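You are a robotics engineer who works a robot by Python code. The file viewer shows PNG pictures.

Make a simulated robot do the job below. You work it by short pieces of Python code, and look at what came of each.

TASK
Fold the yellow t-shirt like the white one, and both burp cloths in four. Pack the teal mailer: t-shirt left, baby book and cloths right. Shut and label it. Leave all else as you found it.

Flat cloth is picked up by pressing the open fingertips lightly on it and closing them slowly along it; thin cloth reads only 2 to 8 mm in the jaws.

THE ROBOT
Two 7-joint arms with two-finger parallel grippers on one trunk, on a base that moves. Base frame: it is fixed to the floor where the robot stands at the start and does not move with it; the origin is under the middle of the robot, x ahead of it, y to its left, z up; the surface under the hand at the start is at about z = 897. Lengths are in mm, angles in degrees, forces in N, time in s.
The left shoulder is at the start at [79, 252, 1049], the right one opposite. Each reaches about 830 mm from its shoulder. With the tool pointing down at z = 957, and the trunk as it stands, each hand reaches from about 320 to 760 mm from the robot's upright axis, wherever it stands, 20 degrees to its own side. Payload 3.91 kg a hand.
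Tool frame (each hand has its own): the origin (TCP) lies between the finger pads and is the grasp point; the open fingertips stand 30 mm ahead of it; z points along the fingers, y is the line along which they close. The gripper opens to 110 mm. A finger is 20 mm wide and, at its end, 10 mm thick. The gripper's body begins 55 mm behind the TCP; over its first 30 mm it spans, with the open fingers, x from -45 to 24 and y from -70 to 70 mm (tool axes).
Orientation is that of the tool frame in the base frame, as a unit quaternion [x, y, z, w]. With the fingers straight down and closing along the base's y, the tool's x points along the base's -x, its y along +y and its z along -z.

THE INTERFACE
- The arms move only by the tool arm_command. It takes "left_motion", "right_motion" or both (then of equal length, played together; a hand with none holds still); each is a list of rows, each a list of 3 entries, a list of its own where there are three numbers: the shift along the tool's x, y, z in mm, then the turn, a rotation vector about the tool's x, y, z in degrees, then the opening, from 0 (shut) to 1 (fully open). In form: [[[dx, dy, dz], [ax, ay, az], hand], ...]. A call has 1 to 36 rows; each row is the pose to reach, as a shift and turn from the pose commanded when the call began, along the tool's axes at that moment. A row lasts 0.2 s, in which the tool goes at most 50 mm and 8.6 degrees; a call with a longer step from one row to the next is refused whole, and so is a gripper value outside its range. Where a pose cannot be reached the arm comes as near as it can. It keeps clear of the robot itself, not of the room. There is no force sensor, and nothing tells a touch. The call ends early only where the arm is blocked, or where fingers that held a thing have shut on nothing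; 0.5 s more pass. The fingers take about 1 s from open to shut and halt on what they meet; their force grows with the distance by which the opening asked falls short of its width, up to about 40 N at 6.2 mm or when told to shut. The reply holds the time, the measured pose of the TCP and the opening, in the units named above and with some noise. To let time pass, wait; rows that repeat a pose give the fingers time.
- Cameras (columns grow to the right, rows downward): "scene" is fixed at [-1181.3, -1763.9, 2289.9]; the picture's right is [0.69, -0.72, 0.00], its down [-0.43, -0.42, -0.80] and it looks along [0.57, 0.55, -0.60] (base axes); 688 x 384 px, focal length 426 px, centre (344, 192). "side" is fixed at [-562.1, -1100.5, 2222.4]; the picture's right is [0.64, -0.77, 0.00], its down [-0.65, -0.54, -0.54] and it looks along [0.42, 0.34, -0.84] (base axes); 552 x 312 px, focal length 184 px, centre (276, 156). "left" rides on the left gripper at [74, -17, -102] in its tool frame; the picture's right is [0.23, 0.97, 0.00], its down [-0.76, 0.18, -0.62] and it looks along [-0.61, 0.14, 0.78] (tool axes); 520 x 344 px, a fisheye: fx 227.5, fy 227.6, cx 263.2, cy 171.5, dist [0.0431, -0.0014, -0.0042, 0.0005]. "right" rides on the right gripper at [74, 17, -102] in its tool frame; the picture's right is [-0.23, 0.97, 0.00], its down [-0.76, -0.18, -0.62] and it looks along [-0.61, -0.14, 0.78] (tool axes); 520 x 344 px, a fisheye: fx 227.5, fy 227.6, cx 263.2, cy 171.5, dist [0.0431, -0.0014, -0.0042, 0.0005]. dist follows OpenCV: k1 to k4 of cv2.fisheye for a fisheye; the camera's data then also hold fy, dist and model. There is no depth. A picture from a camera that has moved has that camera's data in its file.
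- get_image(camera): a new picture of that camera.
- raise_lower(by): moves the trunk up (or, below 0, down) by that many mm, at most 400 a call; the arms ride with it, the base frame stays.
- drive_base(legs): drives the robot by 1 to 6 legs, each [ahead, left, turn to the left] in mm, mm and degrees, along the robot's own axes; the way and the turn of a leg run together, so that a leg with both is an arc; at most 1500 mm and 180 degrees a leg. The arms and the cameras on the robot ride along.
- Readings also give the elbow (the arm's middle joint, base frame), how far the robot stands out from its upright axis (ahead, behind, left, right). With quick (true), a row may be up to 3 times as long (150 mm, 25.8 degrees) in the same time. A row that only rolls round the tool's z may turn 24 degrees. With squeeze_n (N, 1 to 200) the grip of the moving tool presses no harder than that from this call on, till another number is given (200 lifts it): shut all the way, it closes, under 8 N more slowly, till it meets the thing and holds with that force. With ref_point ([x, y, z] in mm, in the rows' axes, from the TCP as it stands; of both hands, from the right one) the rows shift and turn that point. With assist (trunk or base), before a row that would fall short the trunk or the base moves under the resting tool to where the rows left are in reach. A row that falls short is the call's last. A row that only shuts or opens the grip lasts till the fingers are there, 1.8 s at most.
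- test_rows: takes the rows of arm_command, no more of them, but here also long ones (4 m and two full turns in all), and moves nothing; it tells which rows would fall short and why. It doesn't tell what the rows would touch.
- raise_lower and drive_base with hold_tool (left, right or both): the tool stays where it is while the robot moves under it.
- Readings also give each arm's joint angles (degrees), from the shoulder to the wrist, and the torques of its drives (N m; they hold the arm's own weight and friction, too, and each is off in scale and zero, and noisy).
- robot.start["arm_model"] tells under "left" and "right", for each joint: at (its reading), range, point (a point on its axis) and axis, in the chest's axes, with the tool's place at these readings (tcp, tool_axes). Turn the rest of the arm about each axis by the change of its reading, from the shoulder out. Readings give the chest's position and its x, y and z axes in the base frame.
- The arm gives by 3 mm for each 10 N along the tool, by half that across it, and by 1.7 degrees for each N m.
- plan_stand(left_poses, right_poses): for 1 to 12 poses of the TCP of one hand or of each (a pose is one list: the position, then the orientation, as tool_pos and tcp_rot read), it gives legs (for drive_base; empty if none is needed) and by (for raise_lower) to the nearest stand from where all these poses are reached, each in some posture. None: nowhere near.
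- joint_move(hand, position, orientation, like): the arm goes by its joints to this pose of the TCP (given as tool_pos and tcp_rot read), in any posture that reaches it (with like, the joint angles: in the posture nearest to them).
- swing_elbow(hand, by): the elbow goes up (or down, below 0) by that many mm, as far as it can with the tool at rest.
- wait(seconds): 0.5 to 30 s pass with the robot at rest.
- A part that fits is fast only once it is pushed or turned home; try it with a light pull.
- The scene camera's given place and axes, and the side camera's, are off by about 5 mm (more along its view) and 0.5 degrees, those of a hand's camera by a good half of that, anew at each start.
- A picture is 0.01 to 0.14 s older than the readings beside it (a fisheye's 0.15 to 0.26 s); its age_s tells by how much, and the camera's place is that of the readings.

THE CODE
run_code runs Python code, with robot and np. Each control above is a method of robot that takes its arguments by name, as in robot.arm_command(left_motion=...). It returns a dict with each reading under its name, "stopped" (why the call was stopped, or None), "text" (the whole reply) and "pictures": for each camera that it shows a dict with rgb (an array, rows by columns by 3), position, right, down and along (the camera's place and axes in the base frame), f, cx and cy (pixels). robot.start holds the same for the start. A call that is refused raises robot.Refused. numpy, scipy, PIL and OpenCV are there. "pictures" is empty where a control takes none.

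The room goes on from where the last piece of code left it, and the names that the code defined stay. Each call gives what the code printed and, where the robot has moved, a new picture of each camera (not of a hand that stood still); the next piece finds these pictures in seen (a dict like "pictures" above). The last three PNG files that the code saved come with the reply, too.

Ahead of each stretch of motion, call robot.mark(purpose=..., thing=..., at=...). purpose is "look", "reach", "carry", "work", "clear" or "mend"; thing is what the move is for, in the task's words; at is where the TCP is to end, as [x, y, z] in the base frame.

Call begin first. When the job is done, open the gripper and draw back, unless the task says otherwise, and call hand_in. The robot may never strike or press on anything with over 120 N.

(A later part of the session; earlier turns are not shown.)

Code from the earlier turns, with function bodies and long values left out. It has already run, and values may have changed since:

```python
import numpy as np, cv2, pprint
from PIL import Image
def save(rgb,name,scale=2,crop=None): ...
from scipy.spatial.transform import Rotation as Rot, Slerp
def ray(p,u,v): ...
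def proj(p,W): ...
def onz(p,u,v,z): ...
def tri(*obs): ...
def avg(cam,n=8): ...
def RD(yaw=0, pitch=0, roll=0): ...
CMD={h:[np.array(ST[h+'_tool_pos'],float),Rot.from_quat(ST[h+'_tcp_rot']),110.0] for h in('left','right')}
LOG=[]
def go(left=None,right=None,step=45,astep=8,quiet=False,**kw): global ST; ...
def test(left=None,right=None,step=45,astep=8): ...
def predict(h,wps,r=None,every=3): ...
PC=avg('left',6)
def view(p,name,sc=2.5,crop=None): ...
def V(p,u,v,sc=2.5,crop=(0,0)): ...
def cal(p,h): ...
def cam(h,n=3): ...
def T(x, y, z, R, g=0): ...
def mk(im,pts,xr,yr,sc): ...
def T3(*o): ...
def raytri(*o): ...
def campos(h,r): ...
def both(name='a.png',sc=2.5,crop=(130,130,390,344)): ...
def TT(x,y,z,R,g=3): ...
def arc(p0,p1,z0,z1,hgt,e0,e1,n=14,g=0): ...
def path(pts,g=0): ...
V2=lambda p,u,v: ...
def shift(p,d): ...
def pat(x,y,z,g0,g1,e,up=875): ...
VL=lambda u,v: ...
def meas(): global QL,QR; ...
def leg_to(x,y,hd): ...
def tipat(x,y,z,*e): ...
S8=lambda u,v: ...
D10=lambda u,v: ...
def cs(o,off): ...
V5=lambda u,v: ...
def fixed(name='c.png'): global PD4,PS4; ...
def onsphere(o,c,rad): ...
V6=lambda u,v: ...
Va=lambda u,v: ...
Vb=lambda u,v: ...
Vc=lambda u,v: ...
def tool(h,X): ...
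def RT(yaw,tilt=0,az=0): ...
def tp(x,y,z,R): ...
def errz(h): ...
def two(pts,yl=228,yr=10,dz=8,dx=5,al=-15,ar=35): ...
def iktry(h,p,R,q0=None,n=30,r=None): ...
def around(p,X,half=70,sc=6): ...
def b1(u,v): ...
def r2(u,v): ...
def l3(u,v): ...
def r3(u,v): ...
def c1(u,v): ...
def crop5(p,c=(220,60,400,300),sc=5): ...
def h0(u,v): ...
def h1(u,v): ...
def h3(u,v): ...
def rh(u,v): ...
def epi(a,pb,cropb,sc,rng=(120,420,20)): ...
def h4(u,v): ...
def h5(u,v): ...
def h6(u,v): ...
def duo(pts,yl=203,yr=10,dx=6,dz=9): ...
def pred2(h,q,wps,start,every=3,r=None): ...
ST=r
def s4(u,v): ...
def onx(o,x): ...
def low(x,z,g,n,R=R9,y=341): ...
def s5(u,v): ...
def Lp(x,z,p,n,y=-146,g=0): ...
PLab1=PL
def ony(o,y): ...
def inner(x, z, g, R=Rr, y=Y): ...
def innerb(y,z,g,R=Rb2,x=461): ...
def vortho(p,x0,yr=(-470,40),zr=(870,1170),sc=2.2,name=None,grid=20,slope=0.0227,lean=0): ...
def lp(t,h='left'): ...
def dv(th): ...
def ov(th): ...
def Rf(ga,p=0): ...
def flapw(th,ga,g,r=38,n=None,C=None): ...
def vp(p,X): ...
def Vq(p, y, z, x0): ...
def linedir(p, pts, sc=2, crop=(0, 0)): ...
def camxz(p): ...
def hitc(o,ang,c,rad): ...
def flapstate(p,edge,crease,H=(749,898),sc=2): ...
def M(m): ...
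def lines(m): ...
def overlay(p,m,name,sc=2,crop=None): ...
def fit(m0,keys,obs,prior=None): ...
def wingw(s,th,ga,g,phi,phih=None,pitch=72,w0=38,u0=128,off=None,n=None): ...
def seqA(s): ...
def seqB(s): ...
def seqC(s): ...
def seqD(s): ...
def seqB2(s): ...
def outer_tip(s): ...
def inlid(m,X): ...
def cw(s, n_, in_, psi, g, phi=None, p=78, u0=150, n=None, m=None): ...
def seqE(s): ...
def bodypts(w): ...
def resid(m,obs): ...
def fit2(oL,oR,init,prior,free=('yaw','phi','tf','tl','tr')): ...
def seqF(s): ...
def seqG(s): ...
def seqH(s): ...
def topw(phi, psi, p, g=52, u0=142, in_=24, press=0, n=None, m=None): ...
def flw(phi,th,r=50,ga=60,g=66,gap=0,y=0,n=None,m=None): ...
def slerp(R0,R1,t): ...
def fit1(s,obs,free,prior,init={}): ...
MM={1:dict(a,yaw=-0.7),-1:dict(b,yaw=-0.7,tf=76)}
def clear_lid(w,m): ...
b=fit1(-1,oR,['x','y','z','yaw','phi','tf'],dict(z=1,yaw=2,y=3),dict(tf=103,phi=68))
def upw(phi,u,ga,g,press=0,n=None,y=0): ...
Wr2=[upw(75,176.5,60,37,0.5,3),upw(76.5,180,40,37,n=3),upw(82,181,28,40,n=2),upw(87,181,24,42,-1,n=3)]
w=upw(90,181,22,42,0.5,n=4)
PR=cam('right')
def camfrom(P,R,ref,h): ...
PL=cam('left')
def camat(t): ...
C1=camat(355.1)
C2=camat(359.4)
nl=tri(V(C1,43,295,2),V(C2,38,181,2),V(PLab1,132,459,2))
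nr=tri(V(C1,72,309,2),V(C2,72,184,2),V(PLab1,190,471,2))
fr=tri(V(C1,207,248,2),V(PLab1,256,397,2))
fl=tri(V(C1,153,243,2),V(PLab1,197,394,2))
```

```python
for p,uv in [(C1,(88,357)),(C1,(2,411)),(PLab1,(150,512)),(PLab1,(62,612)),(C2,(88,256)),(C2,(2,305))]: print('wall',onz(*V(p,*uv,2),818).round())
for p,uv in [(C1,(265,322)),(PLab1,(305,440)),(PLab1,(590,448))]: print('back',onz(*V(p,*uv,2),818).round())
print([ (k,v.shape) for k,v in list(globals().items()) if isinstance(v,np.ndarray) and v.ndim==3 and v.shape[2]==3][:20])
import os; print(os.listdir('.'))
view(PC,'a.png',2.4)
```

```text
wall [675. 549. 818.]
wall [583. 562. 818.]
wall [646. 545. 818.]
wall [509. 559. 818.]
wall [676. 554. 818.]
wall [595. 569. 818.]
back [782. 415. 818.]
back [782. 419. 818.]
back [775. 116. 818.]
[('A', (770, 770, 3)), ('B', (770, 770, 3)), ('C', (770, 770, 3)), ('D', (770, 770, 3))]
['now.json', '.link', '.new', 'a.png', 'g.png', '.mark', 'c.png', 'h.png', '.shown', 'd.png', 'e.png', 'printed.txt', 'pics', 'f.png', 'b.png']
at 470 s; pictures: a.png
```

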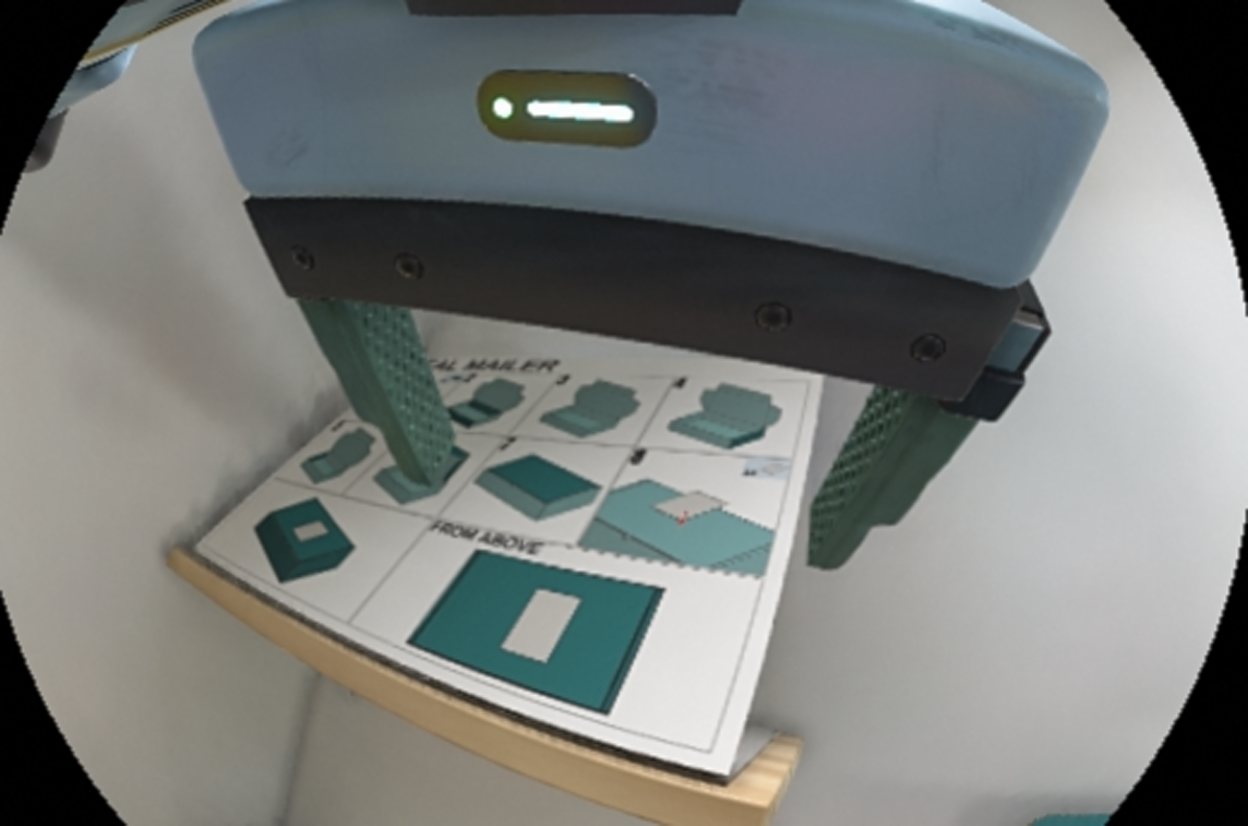

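```python
def nrm(p,uv,sc):
    d=ray(*V(p,*uv,sc)); return [d@p['right']/(d@p['along']),d@p['down']/(d@p['along'])]
src=np.float32([nrm(PC,q,2.4) for q in [(477,550),(664,588),(608,714),(407,642)]])
dst=np.float32([(-168,102),(168,102),(168,-102),(-168,-102)])
Hm=cv2.getPerspectiveTransform(src,dst)
lab=cv2.perspectiveTransform(np.float32([[nrm(PC,q,2.4) for q in [(537,588),(581,598),(547,663),(502,650)]]]),Hm)[0]; print(lab.round(),lab.mean(0))
xs_,ys_=np.meshgrid(np.arange(-230,230,.5),np.arange(150,-150,-.5))
q=cv2.perspectiveTransform(np.stack([xs_,ys_],-1).astype(np.float32),np.linalg.inv(Hm))
D_=q[...,0:1]*PC['right']+q[...,1:2]*PC['down']+PC['along']+PC['position']
uv=proj(PC,D_).astype(np.float32); Image.fromarray(cv2.remap(PC['rgb'],uv[...,0],uv[...,1],cv2.INTER_CUBIC)).save('a.png')
for roll in(-90,90):
    for yaw in(0,12,20):
        R=Rot.from_euler('z',yaw,degrees=True)*RT(roll,80,0); P=tp(658,470,893,R)[0]
        print(roll,yaw,'max y',bodypts((P,R))[:,1].max().round(),'min z',bodypts((P,R))[:,2].min().round()); iktry('left',P,R,n=14)
```

```text
[[-19.  56.]
 [ 57.  57.]
 [ 60. -59.]
 [-13. -60.]] [21.394981  -1.5272846]
-90 0 max y 562.0 min z 837.0
  elbow [234.0, 244.0, 960.0] q [41, 18, 46, 60, 69, -49, -171] wrist [441.0, 470.0, 931.0]
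  elbow [174.0, 398.0, 1067.0] q [39, 59, -41, 60, 38, 17, -60] wrist [441.0, 470.0, 931.0]
  elbow [192.0, 409.0, 1103.0] q [54, 64, -70, 60, 68, 24, -76] wrist [441.0, 470.0, 931.0]
  elbow [197.0, 410.0, 1110.0] q [58, 65, -77, 60, 73, 26, -77] wrist [441.0, 470.0, 931.0]
  elbow [212.0, 411.0, 1129.0] q [70, 65, -97, 60, 84, 32, -79] wrist [441.0, 470.0, 931.0]
-90 12 max y 538.0 min z 837.0
  elbow [228.0, 207.0, 943.0] q [39, 11, 45, 68, 58, -36, -160] wrist [446.0, 425.0, 931.0]
  elbow [156.0, 333.0, 981.0] q [26, 39, 1, 68, 61, -5, -114] wrist [446.0, 425.0, 931.0]
  elbow [154.0, 345.0, 992.0] q [26, 42, -4, 68, 31, -3, -78] wrist [446.0, 425.0, 931.0]
  elbow [170.0, 400.0, 1068.0] q [39, 60, -44, 68, 111, 19, -128] wrist [446.0, 425.0, 931.0]
  elbow [215.0, 412.0, 1135.0] q [73, 65, -101, 68, 120, 35, -111] wrist [446.0, 425.0, 931.0]
-90 20 max y 520.0 min z 837.0
  elbow [221.0, 195.0, 936.0] q [37, 9, 41, 72, 48, -26, -147] wrist [454.0, 396.0, 931.0]
  elbow [176.0, 264.0, 943.0] q [29, 23, 19, 72, 33, -14, -106] wrist [454.0, 396.0, 931.0]
  elbow [178.0, 398.0, 1069.0] q [42, 60, -49, 72, 132, 29, -146] wrist [454.0, 396.0, 931.0]
  elbow [206.0, 408.0, 1114.0] q [62, 64, -83, 72, 135, 37, -132] wrist [454.0, 396.0, 931.0]
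  elbow [228.0, 407.0, 1141.0] q [78, 63, -107, 72, -42, -42, 57] wrist [454.0, 396.0, 931.0]
90 0 max y 515.0 min z 837.0
  elbow [171.0, 331.0, 985.0] q [30, 38, 8, 60, -69, 24, -171] wrist [441.0, 470.0, 931.0]
  elbow [229.0, 408.0, 1146.0] q [81, 63, -116, 60, -87, -37, -80] wrist [441.0, 470.0, 931.0]
  elbow [263.0, 393.0, 1171.0] q [95, 57, -146, 60, -72, -47, -77] wrist [441.0, 470.0, 931.0]
  elbow [263.0, 393.0, 1171.0] q [95, 57, -146, 60, -72, -47, -77] wrist [441.0, 470.0, 931.0]
  elbow [263.0, 393.0, 1171.0] q [95, 57, -146, 60, -72, -47, -77] wrist [441.0, 470.0, 931.0]
90 12 max y 499.0 min z 837.0
  elbow [154.0, 355.0, 1002.0] q [27, 45, -9, 69, 148, 3, -11] wrist [446.0, 425.0, 931.0]
  elbow [204.0, 412.0, 1122.0] q [64, 65, -88, 69, -62, -32, -115] wrist [446.0, 425.0, 931.0]
  elbow [209.0, 412.0, 1129.0] q [69, 65, -94, 69, -61, -33, -113] wrist [446.0, 425.0, 931.0]
  elbow [237.0, 407.0, 1157.0] q [86, 63, -122, 69, -55, -41, -105] wrist [446.0, 425.0, 931.0]
  elbow [268.0, 392.0, 1181.0] q [98, 57, -146, 69, -48, -48, -97] wrist [446.0, 425.0, 931.0]
90 20 max y 488.0 min z 837.0
  elbow [156.0, 341.0, 989.0] q [27, 42, -8, 72, 147, 14, -13] wrist [454.0, 396.0, 931.0]
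  elbow [199.0, 407.0, 1104.0] q [57, 63, -75, 72, -46, -35, -135] wrist [454.0, 396.0, 931.0]
  elbow [211.0, 408.0, 1120.0] q [66, 64, -89, 72, -44, -38, -130] wrist [454.0, 396.0, 931.0]
  elbow [238.0, 404.0, 1151.0] q [84, 62, -117, 72, -40, -44, -120] wrist [454.0, 396.0, 931.0]
  elbow [278.0, 385.0, 1184.0] q [99, 55, -146, 72, -33, -51, -107] wrist [454.0, 396.0, 931.0]
at 470 s; pictures: a.png
```

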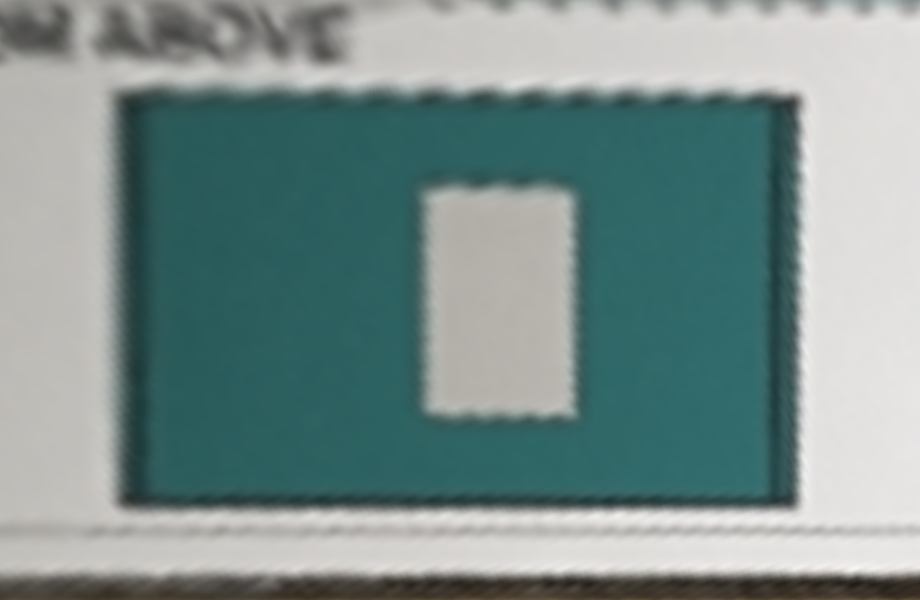

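```python
def RL(yaw,tilt): return Rot.from_euler('z',yaw,degrees=True)*RT(-90,tilt,0)
R0=CMD['left'][1]; t0=CMD['left'][0]+R0.apply([0,0,30]); Rg=RL(17,80)
G=np.array([658,474,893.]); fg=Rg.apply([0,0,1])
Wl=[(*tp(*(t0+[-12,0,40]),R0),100,2),(*tp(640,-20,985,slerp(R0,RL(10,55),.35)),70),(*tp(570,200,985,slerp(R0,RL(10,55),.9)),40),(*tp(575,400,960,RL(15,68)),32)]
Wg=[(*tp(*(G-fg*45),Rg),32),(*tp(*G,Rg),32)]
Wc=[(*tp(620,455,945,RL(17,76)),0),(*tp(540,300,980,RL(17,70)),0),(*tp(560,-100,970,RL(17,66)),0),(*tp(598,-215,912,RL(17,66)),0)]
predict('left',Wl+Wg+Wc,every=2); test(left=Wl+Wg)
```

```text
0 [ 736. -100.  927.] err 0.0 0.0 [84, -1, -73, 44, 39, -63, -131] elbow [ 390.   89. 1118.] wrist [ 632.  -99. 1086.]
2 [708. -84. 959.] err 0.0 0.0 [82, 9, -71, 65, 36, -71, -119] elbow [ 388.  144. 1110.] wrist [ 600.  -80. 1115.]
4 [664. -52. 983.] err 0.0 0.0 [77, 19, -67, 86, 31, -79, -101] elbow [ 369.  204. 1089.] wrist [ 546.  -45. 1132.]
6 [ 620.  -19. 1007.] err 0.0 0.0 [72, 26, -62, 103, 27, -85, -86] elbow [ 344.  247. 1073.] wrist [ 493.  -13. 1149.]
8 [ 599.   43. 1006.] err 0.0 0.0 [64, 36, -56, 113, 23, -84, -73] elbow [ 303.  297. 1057.] wrist [ 463.   46. 1138.]
10 [ 578.  104. 1005.] err 0.0 0.0 [56, 45, -49, 120, 20, -80, -60] elbow [ 256.  341. 1050.] wrist [ 433.  101. 1128.]
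12 [ 557.  166. 1003.] err 0.0 0.0 [46, 53, -40, 125, 18, -75, -46] elbow [ 205.  378. 1057.] wrist [ 407.  153. 1119.]
14 [546. 236. 996.] err 0.0 0.0 [35, 63, -33, 125, 15, -65, -33] elbow [ 155.  412. 1083.] wrist [ 390.  212. 1101.]
16 [547. 314. 984.] err 0.0 0.0 [23, 72, -26, 119, 7, -50, -20] elbow [ 119.  434. 1116.] wrist [ 382.  280. 1072.]
18 [548. 393. 971.] err 0.0 0.0 [10, 74, -16, 109, -4, -38, -6] elbow [  96.  440. 1128.] wrist [ 378.  347. 1042.]
20 [574. 433. 928.] err 0.0 0.0 [13, 59, -12, 93, -23, -25, -4] elbow [  99.  403. 1049.] wrist [397. 381. 974.]
22 [630. 465. 898.] err 0.0 0.0 [27, 45, -10, 70, -37, -10, -5] elbow [156. 352. 999.] wrist [451. 411. 931.]
24 [592. 446. 952.] err 0.0 0.0 [19, 62, -17, 91, -18, -25, -6] elbow [ 116.  412. 1067.] wrist [416. 393. 998.]
26 [553. 369. 971.] err 0.0 0.0 [11, 66, -16, 111, -13, -43, -6] elbow [  96.  424. 1087.] wrist [ 379.  316. 1027.]
28 [513. 292. 990.] err 0.0 0.0 [11, 66, -19, 127, -11, -59, -10] elbow [  95.  422. 1081.] wrist [ 342.  240. 1055.]
30 [518. 203. 988.] err 0.0 0.0 [23, 50, -30, 131, -15, -73, -21] elbow [ 133.  368. 1009.] wrist [ 348.  151. 1056.]
32 [522. 114. 987.] err 0.0 0.0 [31, 35, -40, 129, -24, -84, -27] elbow [175. 295. 960.] wrist [ 354.   63. 1057.]
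34 [527.  25. 985.] err 0.0 0.0 [36, 20, -49, 122, -32, -91, -30] elbow [211. 216. 937.] wrist [ 359.  -26. 1058.]
36 [531. -64. 983.] err 0.0 0.0 [40, 7, -55, 112, -38, -95, -29] elbow [235. 137. 935.] wrist [ 365. -114. 1059.]
38 [ 546. -146.  963.] err 0.0 0.0 [44, -5, -59, 94, -41, -93, -23] elbow [249.  67. 948.] wrist [ 380. -197. 1040.]
40 [ 572. -223.  924.] err 0.0 0.0 [48, -18, -61, 68, -44, -85, -12] elbow [259.  -3. 979.] wrist [ 406. -274. 1001.]
23 rows: every row is in reach
at 470 s; pictures: scene, side
```

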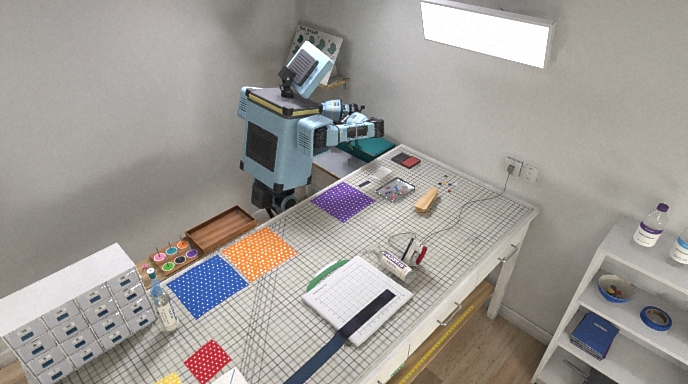

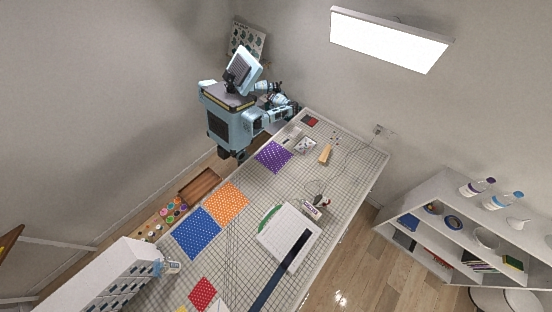

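```python
robot.mark(purpose="reach",thing="label",at=[float(v) for v in Wg[-1][0]])
r=go(left=Wl,right=[upw(90,181,22,42,3.0,n=3)])
print(errz('right'))
PL=cam('left'); PR=cam('right'); view(PL,'a.png',2); view(PR,'b.png',2)
```

```text
left [548.5, 392.9, 972.1] err [0.4 0.1 0.9] ang 0.2 grip 33.2 elbow [106.1, 446.0, 1149.9] q [16, 79, -26, 109, -7, -38, 2]
right [536.5, -202.1, 917.8] err [-0.3 -0.8  0.3] ang 0.2 grip 42.8 elbow [392.0, -486.0, 1188.2] q [99, 23, -106, 102, 57, -71, -1]
t 474.6 stopped None chest [57.8, -129.9, 1232.8] out [540.0, 280.0, 650.0, 420.0]
0.251222824730462
at 475 s; pictures: scene, right, left, side, a.png, b.png
```

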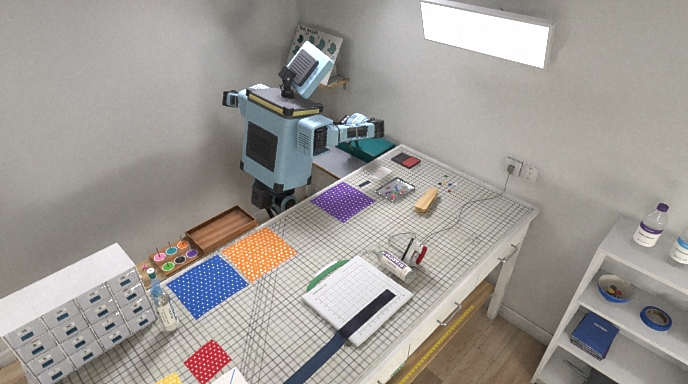

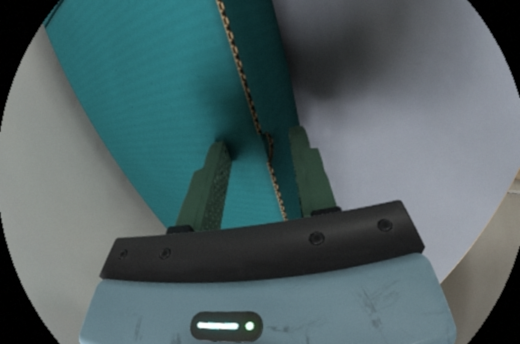

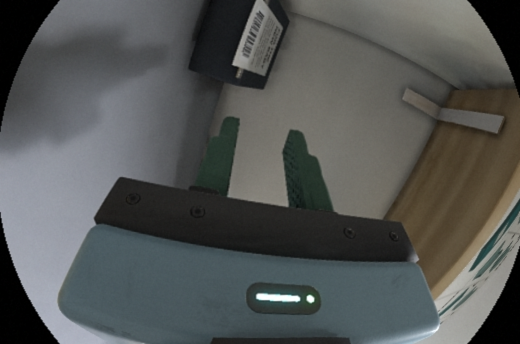

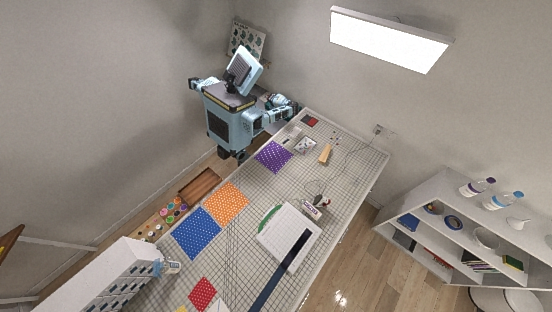

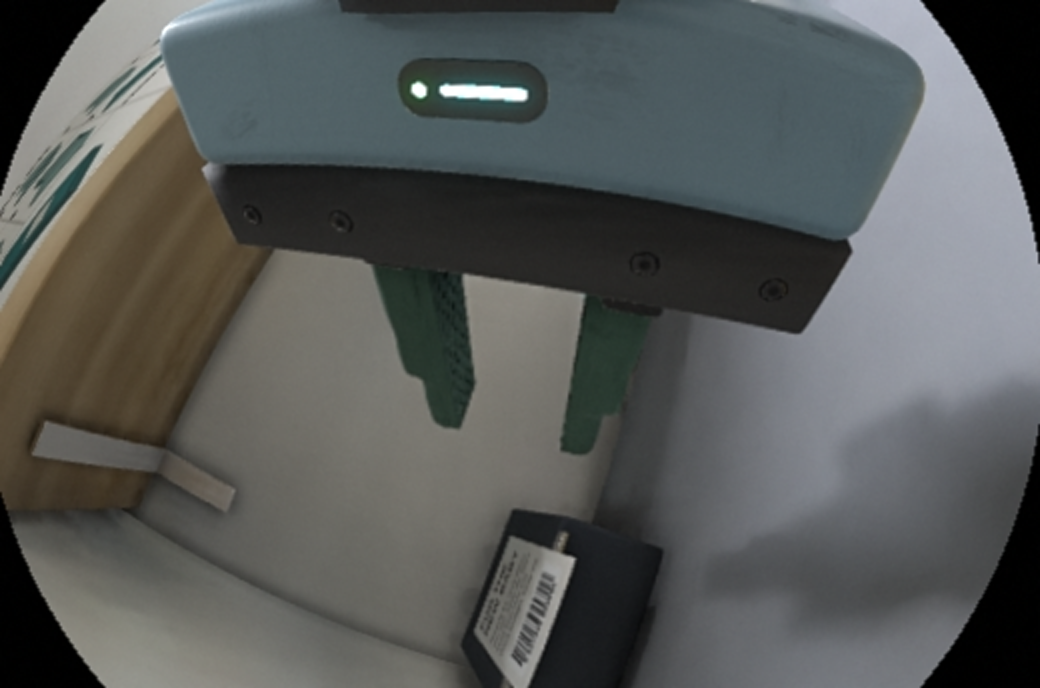

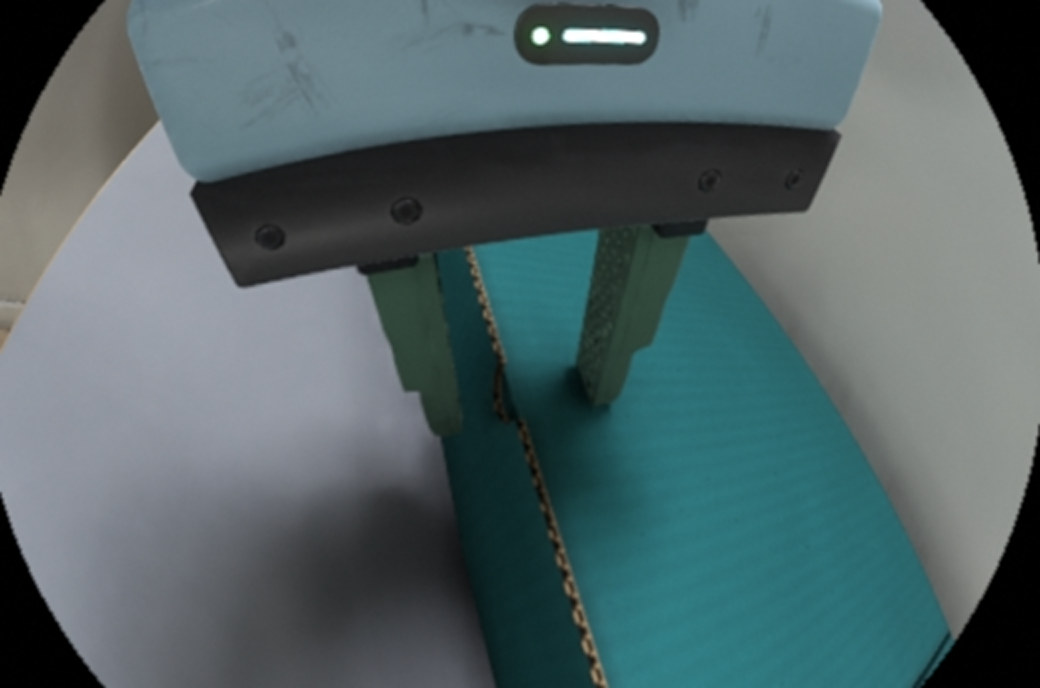

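```python
PLab2=PL
print(tri(V(PL,575,557,2),V(C1,72,309,2),V(PLab1,190,471,2)),tri(V(PL,511,536,2),V(C1,207,248,2),V(PLab1,256,397,2)),tri(V(PL,474,630,2),V(C1,153,243,2),V(PLab1,197,394,2)),sep='\n')
for z in(888,891,894): print(z,[onz(*V(PL,*uv,2),z).round().tolist() for uv in[(575,557),(528,684),(511,536),(474,630)]])
print('disp base',onz(*V(PL,662,550,2),818).round(),'roller',onz(*V(PL,563,533,2),884).round())
view(PL,'a.png',7,(220,245,340,344))
```

```text
(array([635.1, 439.3, 894.7]), [1.2, 2.4, 2.7])
(array([755.1, 440.2, 890.6]), [1.0, 2.3, 1.7])
(array([753. , 515.3, 893.4]), [0.8, 2.7, 3.2])
888 [[647.0, 440.0, 888.0], [652.0, 513.0, 888.0], [760.0, 440.0, 888.0], [770.0, 518.0, 888.0]]
891 [[641.0, 440.0, 891.0], [645.0, 511.0, 891.0], [751.0, 440.0, 891.0], [760.0, 516.0, 891.0]]
894 [[635.0, 440.0, 894.0], [639.0, 509.0, 894.0], [741.0, 440.0, 894.0], [751.0, 514.0, 894.0]]
disp base [672. 422. 818.] roller [680. 429. 884.]
at 475 s; pictures: a.png
```

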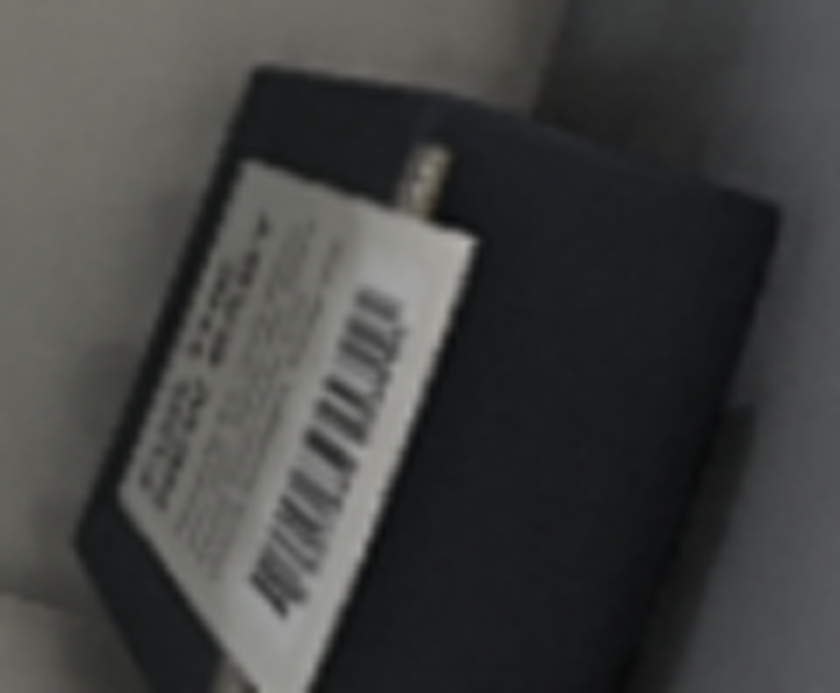

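```python
G=np.array([656,476,892.5])
Rw=RD(88,14,-16)
Wr=[upw(90,181,22,42,-25,n=2),(*tp(660,-290,965,Rw),0,4)]
Wl=[(*tp(592,440,915,RL(16,76)),32,2),(*tp(*(G-fg*40),Rg),32,4)]
test(left=Wl,right=Wr)
robot.mark(purpose="reach",thing="label",at=[float(v) for v in tp(*G,Rg)[0]])
r=go(left=Wl,right=Wr)
PL=cam('left'); PR=cam('right'); view(PL,'a.png',2); view(PR,'b.png',2)
```

```text
6 rows: every row is in reach
left [590.4, 456.1, 906.2] err [0.3 0.3 1.5] ang 0.3 grip 33.2 elbow [117.0, 387.9, 1029.0] q [18, 54, -15, 82, -44, -19, 13]
right [651.2, -297.9, 993.4] err [-0.5 -0.9  0.4] ang 0.3 grip 0.0 elbow [368.9, -542.9, 1212.1] q [102, 34, -96, 81, 86, -61, -43]
t 476.5 stopped None chest [57.0, -129.5, 1233.7] out [640.0, 280.0, 650.0, 490.0]
at 477 s; pictures: scene, right, left, side, a.png, b.png
```

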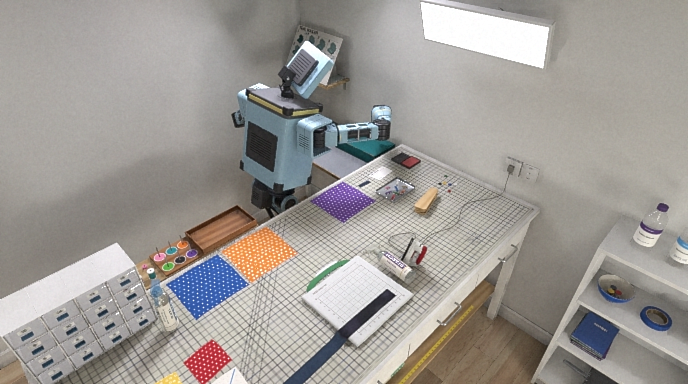

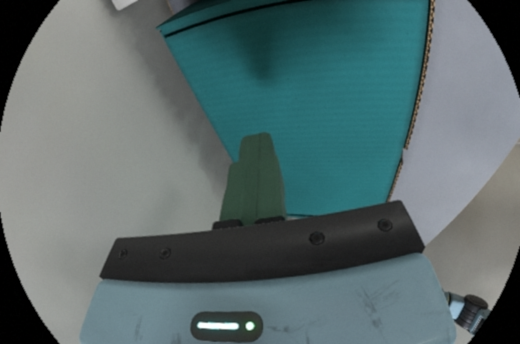

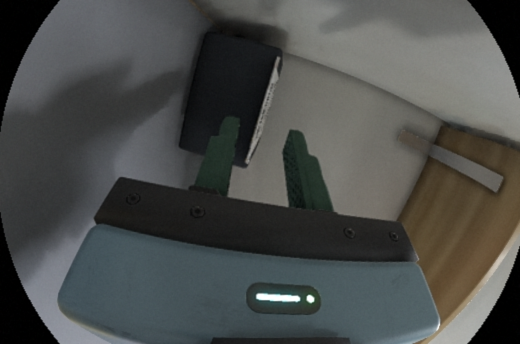

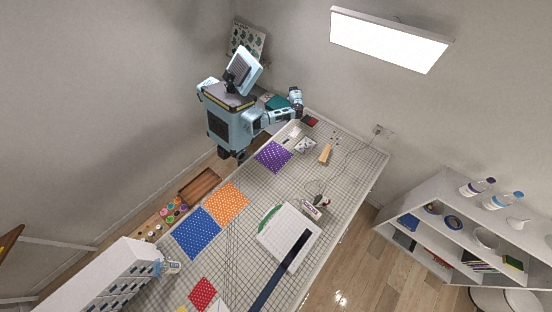

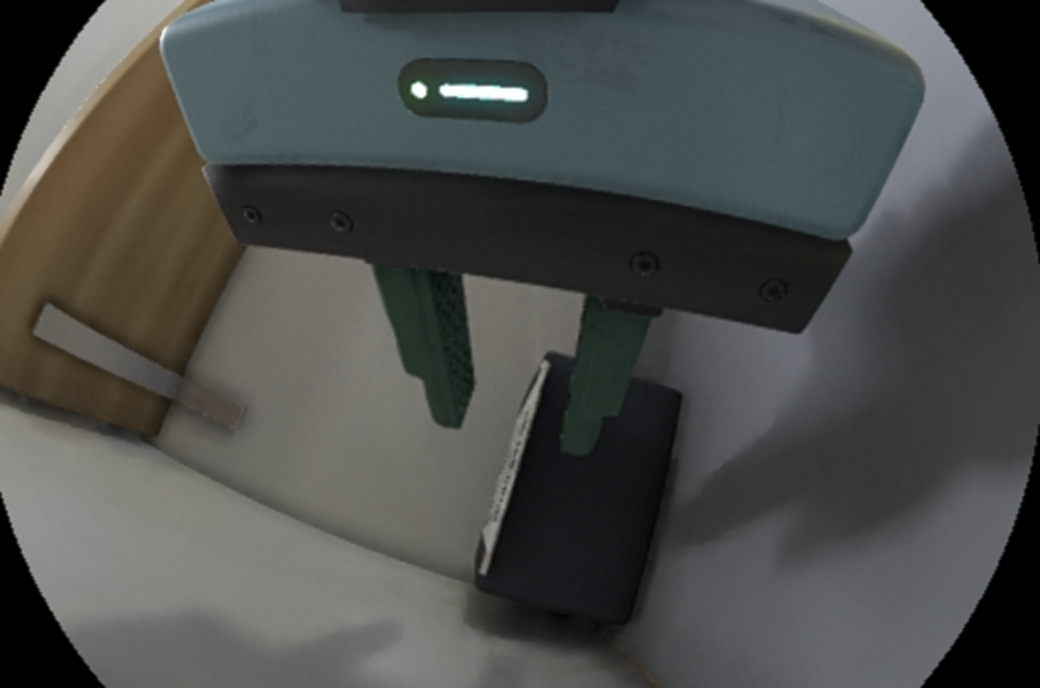

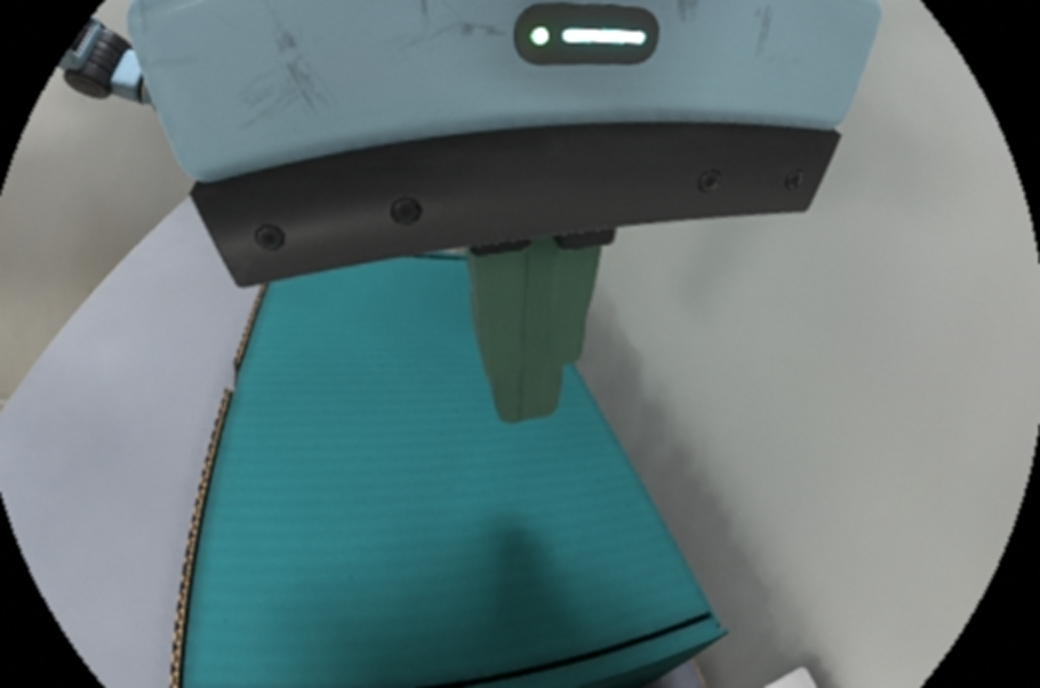

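```python
print(np.round(PL['position']))
print(tri(V(PL,549,363,2),V(PLab2,575,557,2)), tri(V(PL,487,573,2),V(PLab1,132,459,2),V(C1,43,295,2)))
for uv in[(549,363),(520,468),(487,573)]: print([onx(V(PL,*uv,2),x).tolist() for x in(634,640,646)])
PRlid=PR
```

```text
[469. 498. 907.]
(array([635.5, 439.1, 892.5]), [1.6, 1.6]) (array([644.7, 521.7, 891.4]), [1.0, 2.5, 1.7])
[[634.0, 438.0, 892.0], [640.0, 436.0, 891.0], [646.0, 434.0, 890.0]]
[[634.0, 481.0, 892.0], [640.0, 480.0, 891.0], [646.0, 480.0, 891.0]]
[[634.0, 521.0, 893.0], [640.0, 522.0, 893.0], [646.0, 523.0, 892.0]]
at 477 s; pictures: none, as the robot has not moved
```

```python
G=np.array([656,478,889.8])
r=go(left=[(*tp(*G,Rg),28,3),(None,None,0,1)])
PL=cam('left'); view(PL,'a.png',2)
```

```text
left [628.8, 469.4, 901.5] err [1.1 0.  6.5] ang 0.9 grip 0.1 elbow [155.9, 362.9, 1011.1] q [28, 48, -15, 70, -50, -11, 12]
right [650.9, -298.2, 992.5] err [-0.8 -1.2 -0.5] ang 0.3 grip 0.0 elbow [368.9, -542.9, 1212.1] q [102, 34, -96, 81, 86, -61, -43]
t 478.3 stopped None chest [56.8, -130.2, 1233.5] out [640.0, 280.0, 660.0, 490.0]
at 478 s; pictures: scene, left, side, a.png
```

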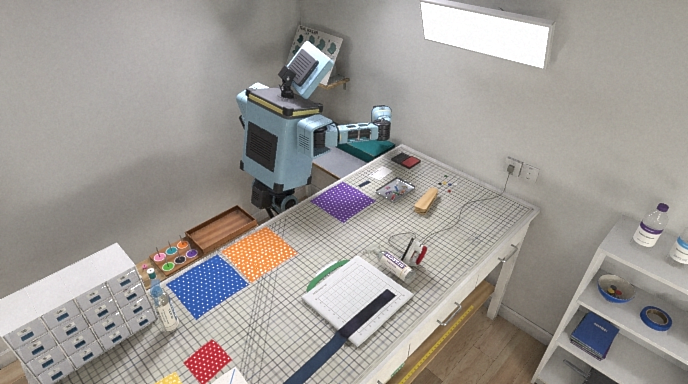

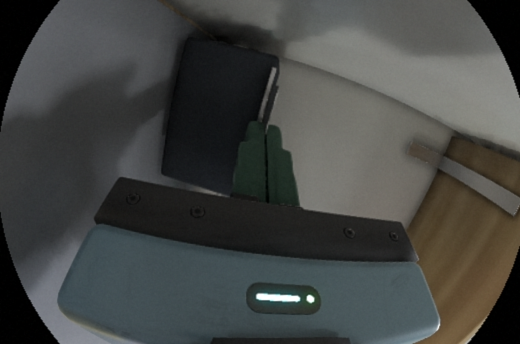

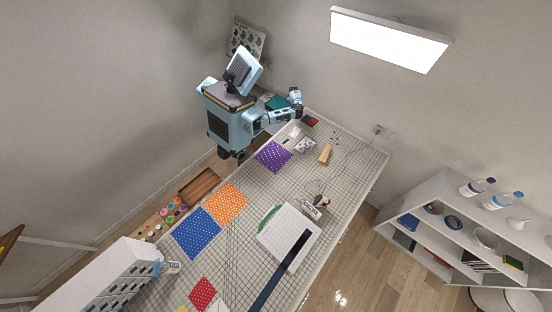

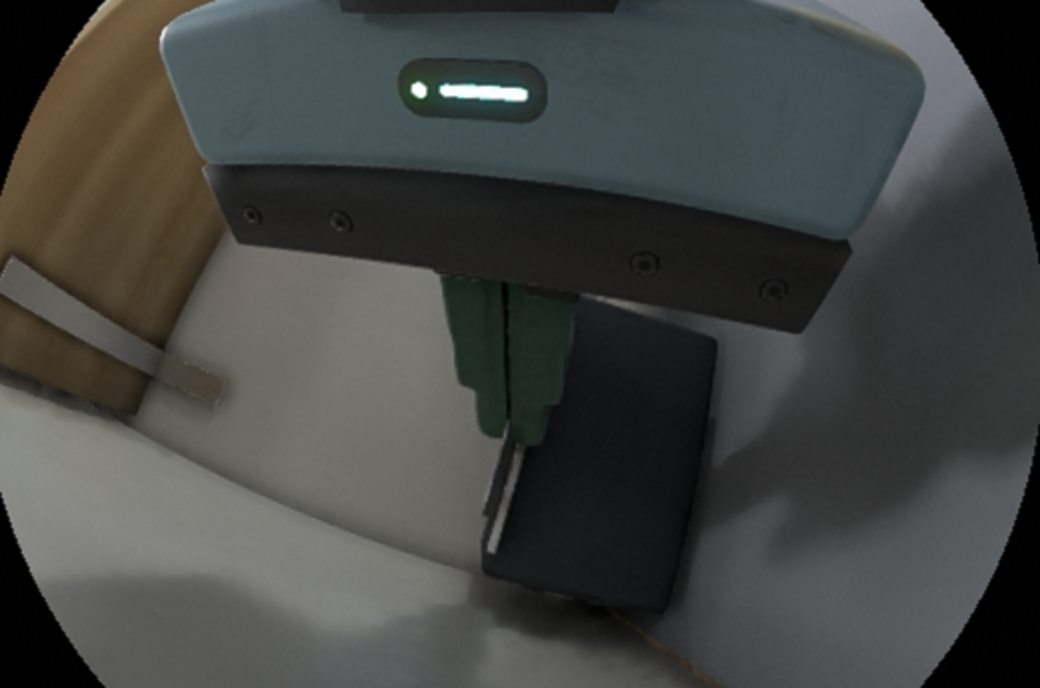

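```python
robot.mark(purpose="carry",thing="label",at=[575,-222,925])
r=go(left=[(*tp(*(G+[-2,0,24]),Rg),0,2),(*tp(*(G+[-30,-12,50]),RL(17,80)),0,3)])
PL=cam('left'); view(PL,'a.png',2)
```

```text
left [597.6, 457.4, 945.7] err [-0.1  0.   0.7] ang 0.2 grip 0.1 elbow [121.9, 410.0, 1065.1] q [21, 62, -21, 86, -34, -23, 11]
right [651.0, -297.5, 993.4] err [-0.7 -0.5  0.4] ang 0.3 grip 0.0 elbow [368.9, -542.9, 1212.1] q [102, 34, -96, 81, 86, -61, -42]
t 479.7 stopped None chest [57.1, -129.7, 1233.5] out [640.0, 280.0, 650.0, 490.0]
at 480 s; pictures: scene, left, side, a.png
```

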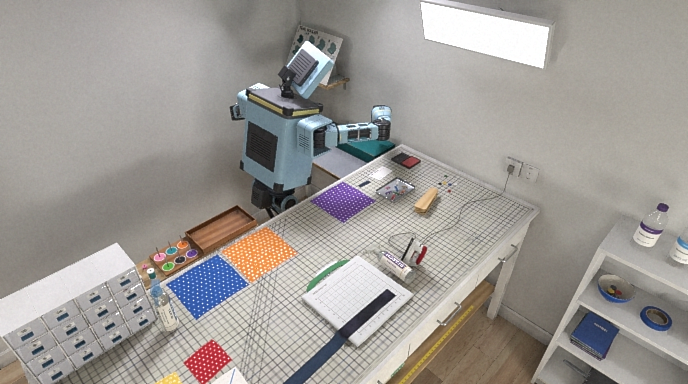

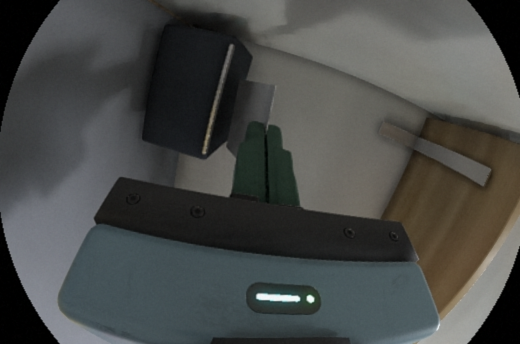

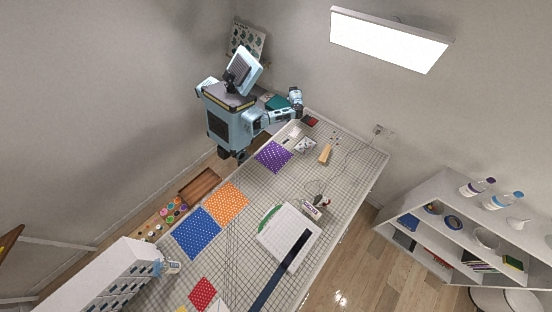

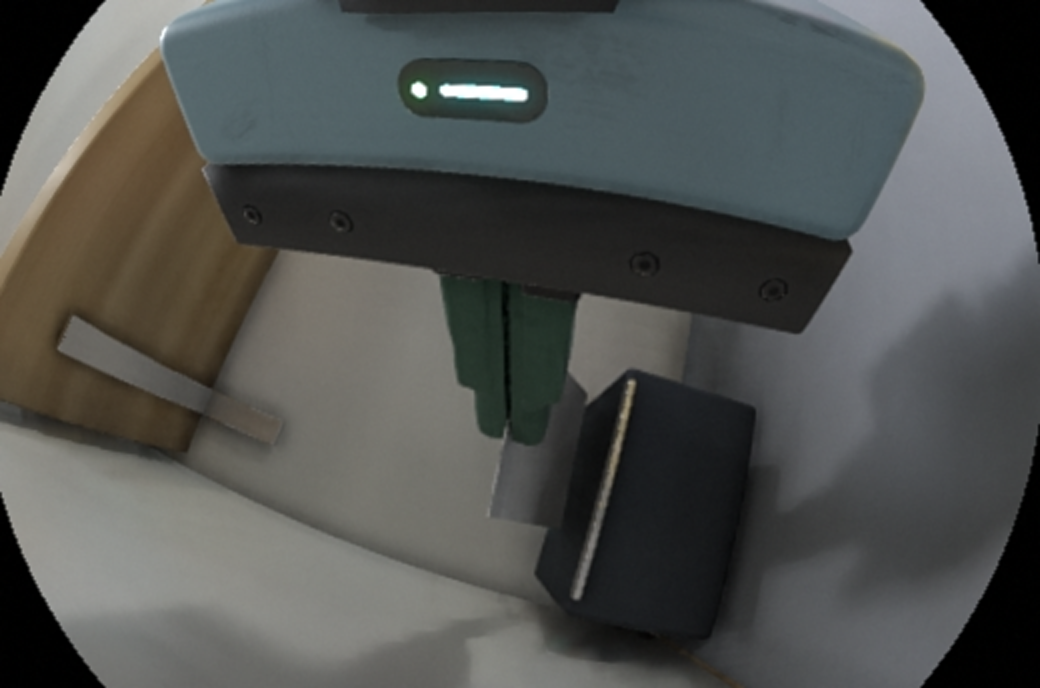

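```python
import inspect
PL=cam('left'); save(PL['rgb'],'a.png',2.2)
PS=avg('scene',1); PD=avg('side',1)
save(PS['rgb'],'b.png',2)
PR=cam('right'); view(PR,'c.png',2.2)
print({k:PL[k] for k in('position','right','down','along')})
```

```text
{'position': array([475.63548903, 498.86257085, 946.70131736]), 'right': array([0.09739757, 0.26629974, 0.95893952]), 'down': array([-0.34105565, -0.89631537,  0.28360103]), 'along': array([ 0.93497435, -0.35463776,  0.00356285])}
at 480 s; pictures: a.png, b.png, c.png
```

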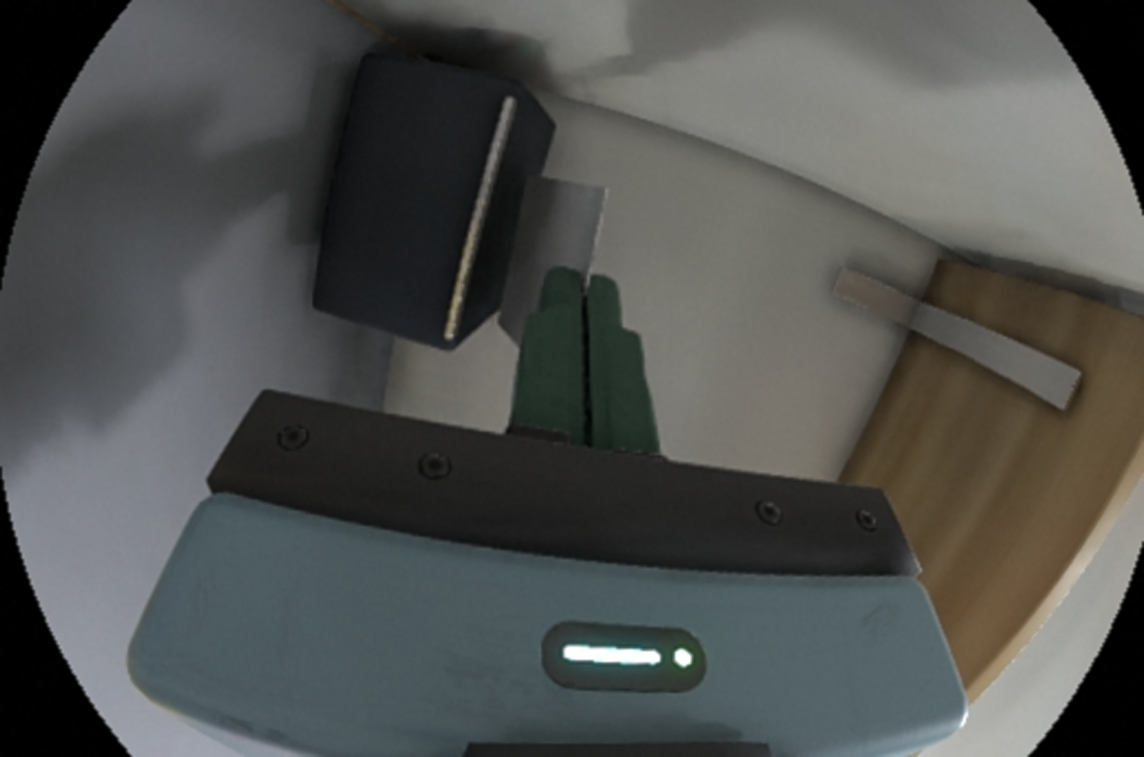

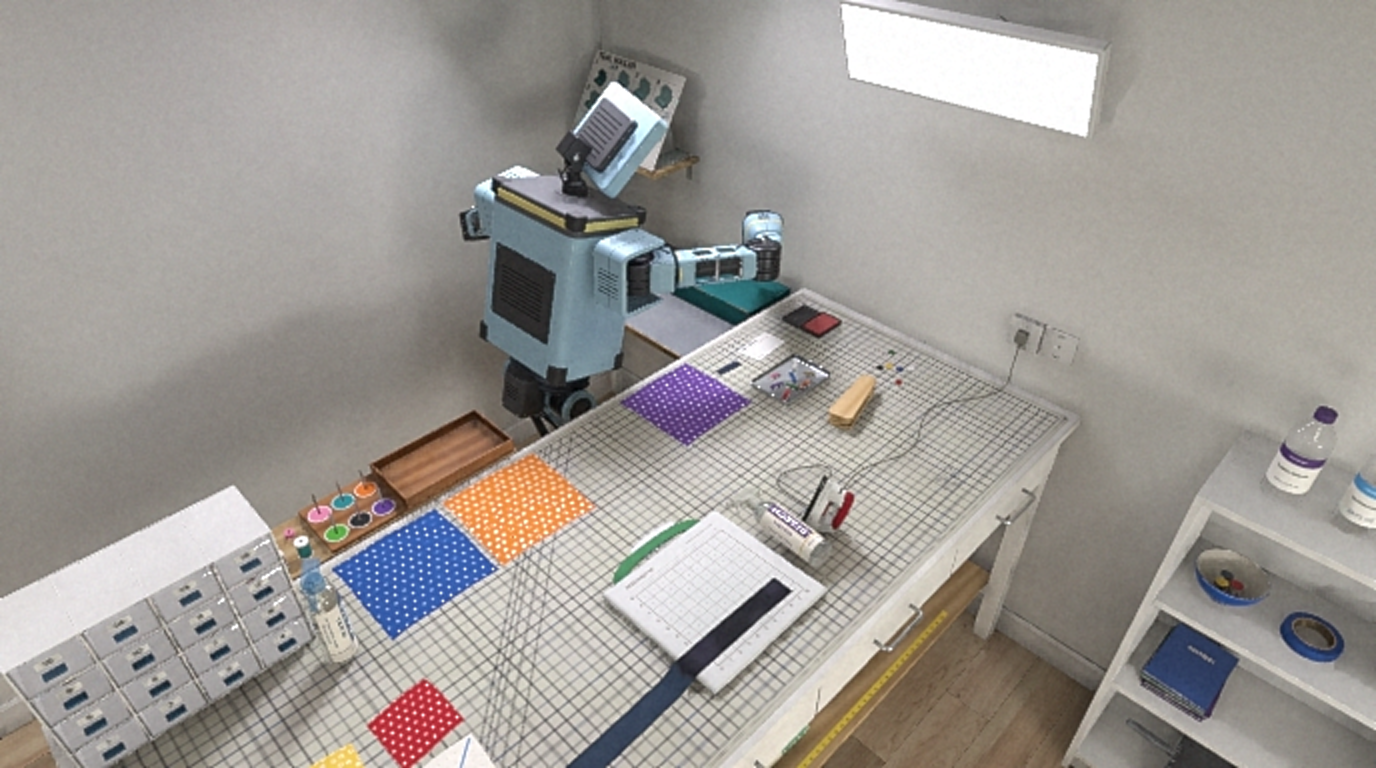

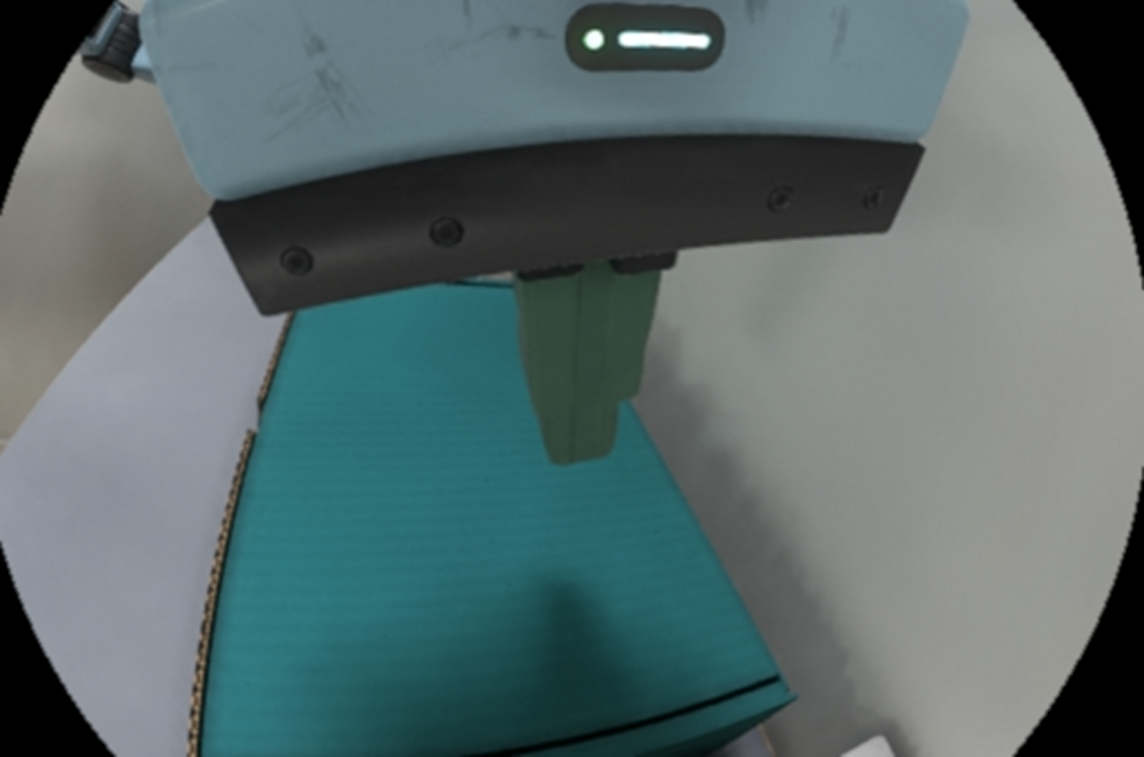

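```python
PL=cam('left',6)
c=PL['rgb'][20:190,130:330]
g=np.clip((c/255.)**0.7*1.3,0,1)
im=np.ascontiguousarray(np.rot90((g*255).astype(np.uint8)))
save(im,'a.png',5)
for (u,v) in [(608,188),(530,176),(499,322),(585,280)]:
    d=ray(PL,u/2.2,v/2.2); print(u,v,d.round(3),[ (x,(PL['position']+d*(x-PL['position'][0])/d[0]).round()[1:].tolist()) for x in (610,625,700,720)])
```

```text
608 188 [ 0.999  0.02  -0.048] [(610, [502.0, 940.0]), (625, [502.0, 940.0]), (700, [503.0, 936.0]), (720, [504.0, 935.0])]
530 176 [ 0.98   0.003 -0.2  ] [(610, [499.0, 919.0]), (625, [499.0, 916.0]), (700, [499.0, 901.0]), (720, [500.0, 897.0])]
499 322 [ 0.939 -0.291 -0.182] [(610, [457.0, 921.0]), (625, [453.0, 918.0]), (700, [429.0, 903.0]), (720, [423.0, 899.0])]
585 280 [ 0.985 -0.169 -0.04 ] [(610, [476.0, 941.0]), (625, [473.0, 941.0]), (700, [460.0, 937.0]), (720, [457.0, 937.0])]
at 480 s; pictures: a.png
```

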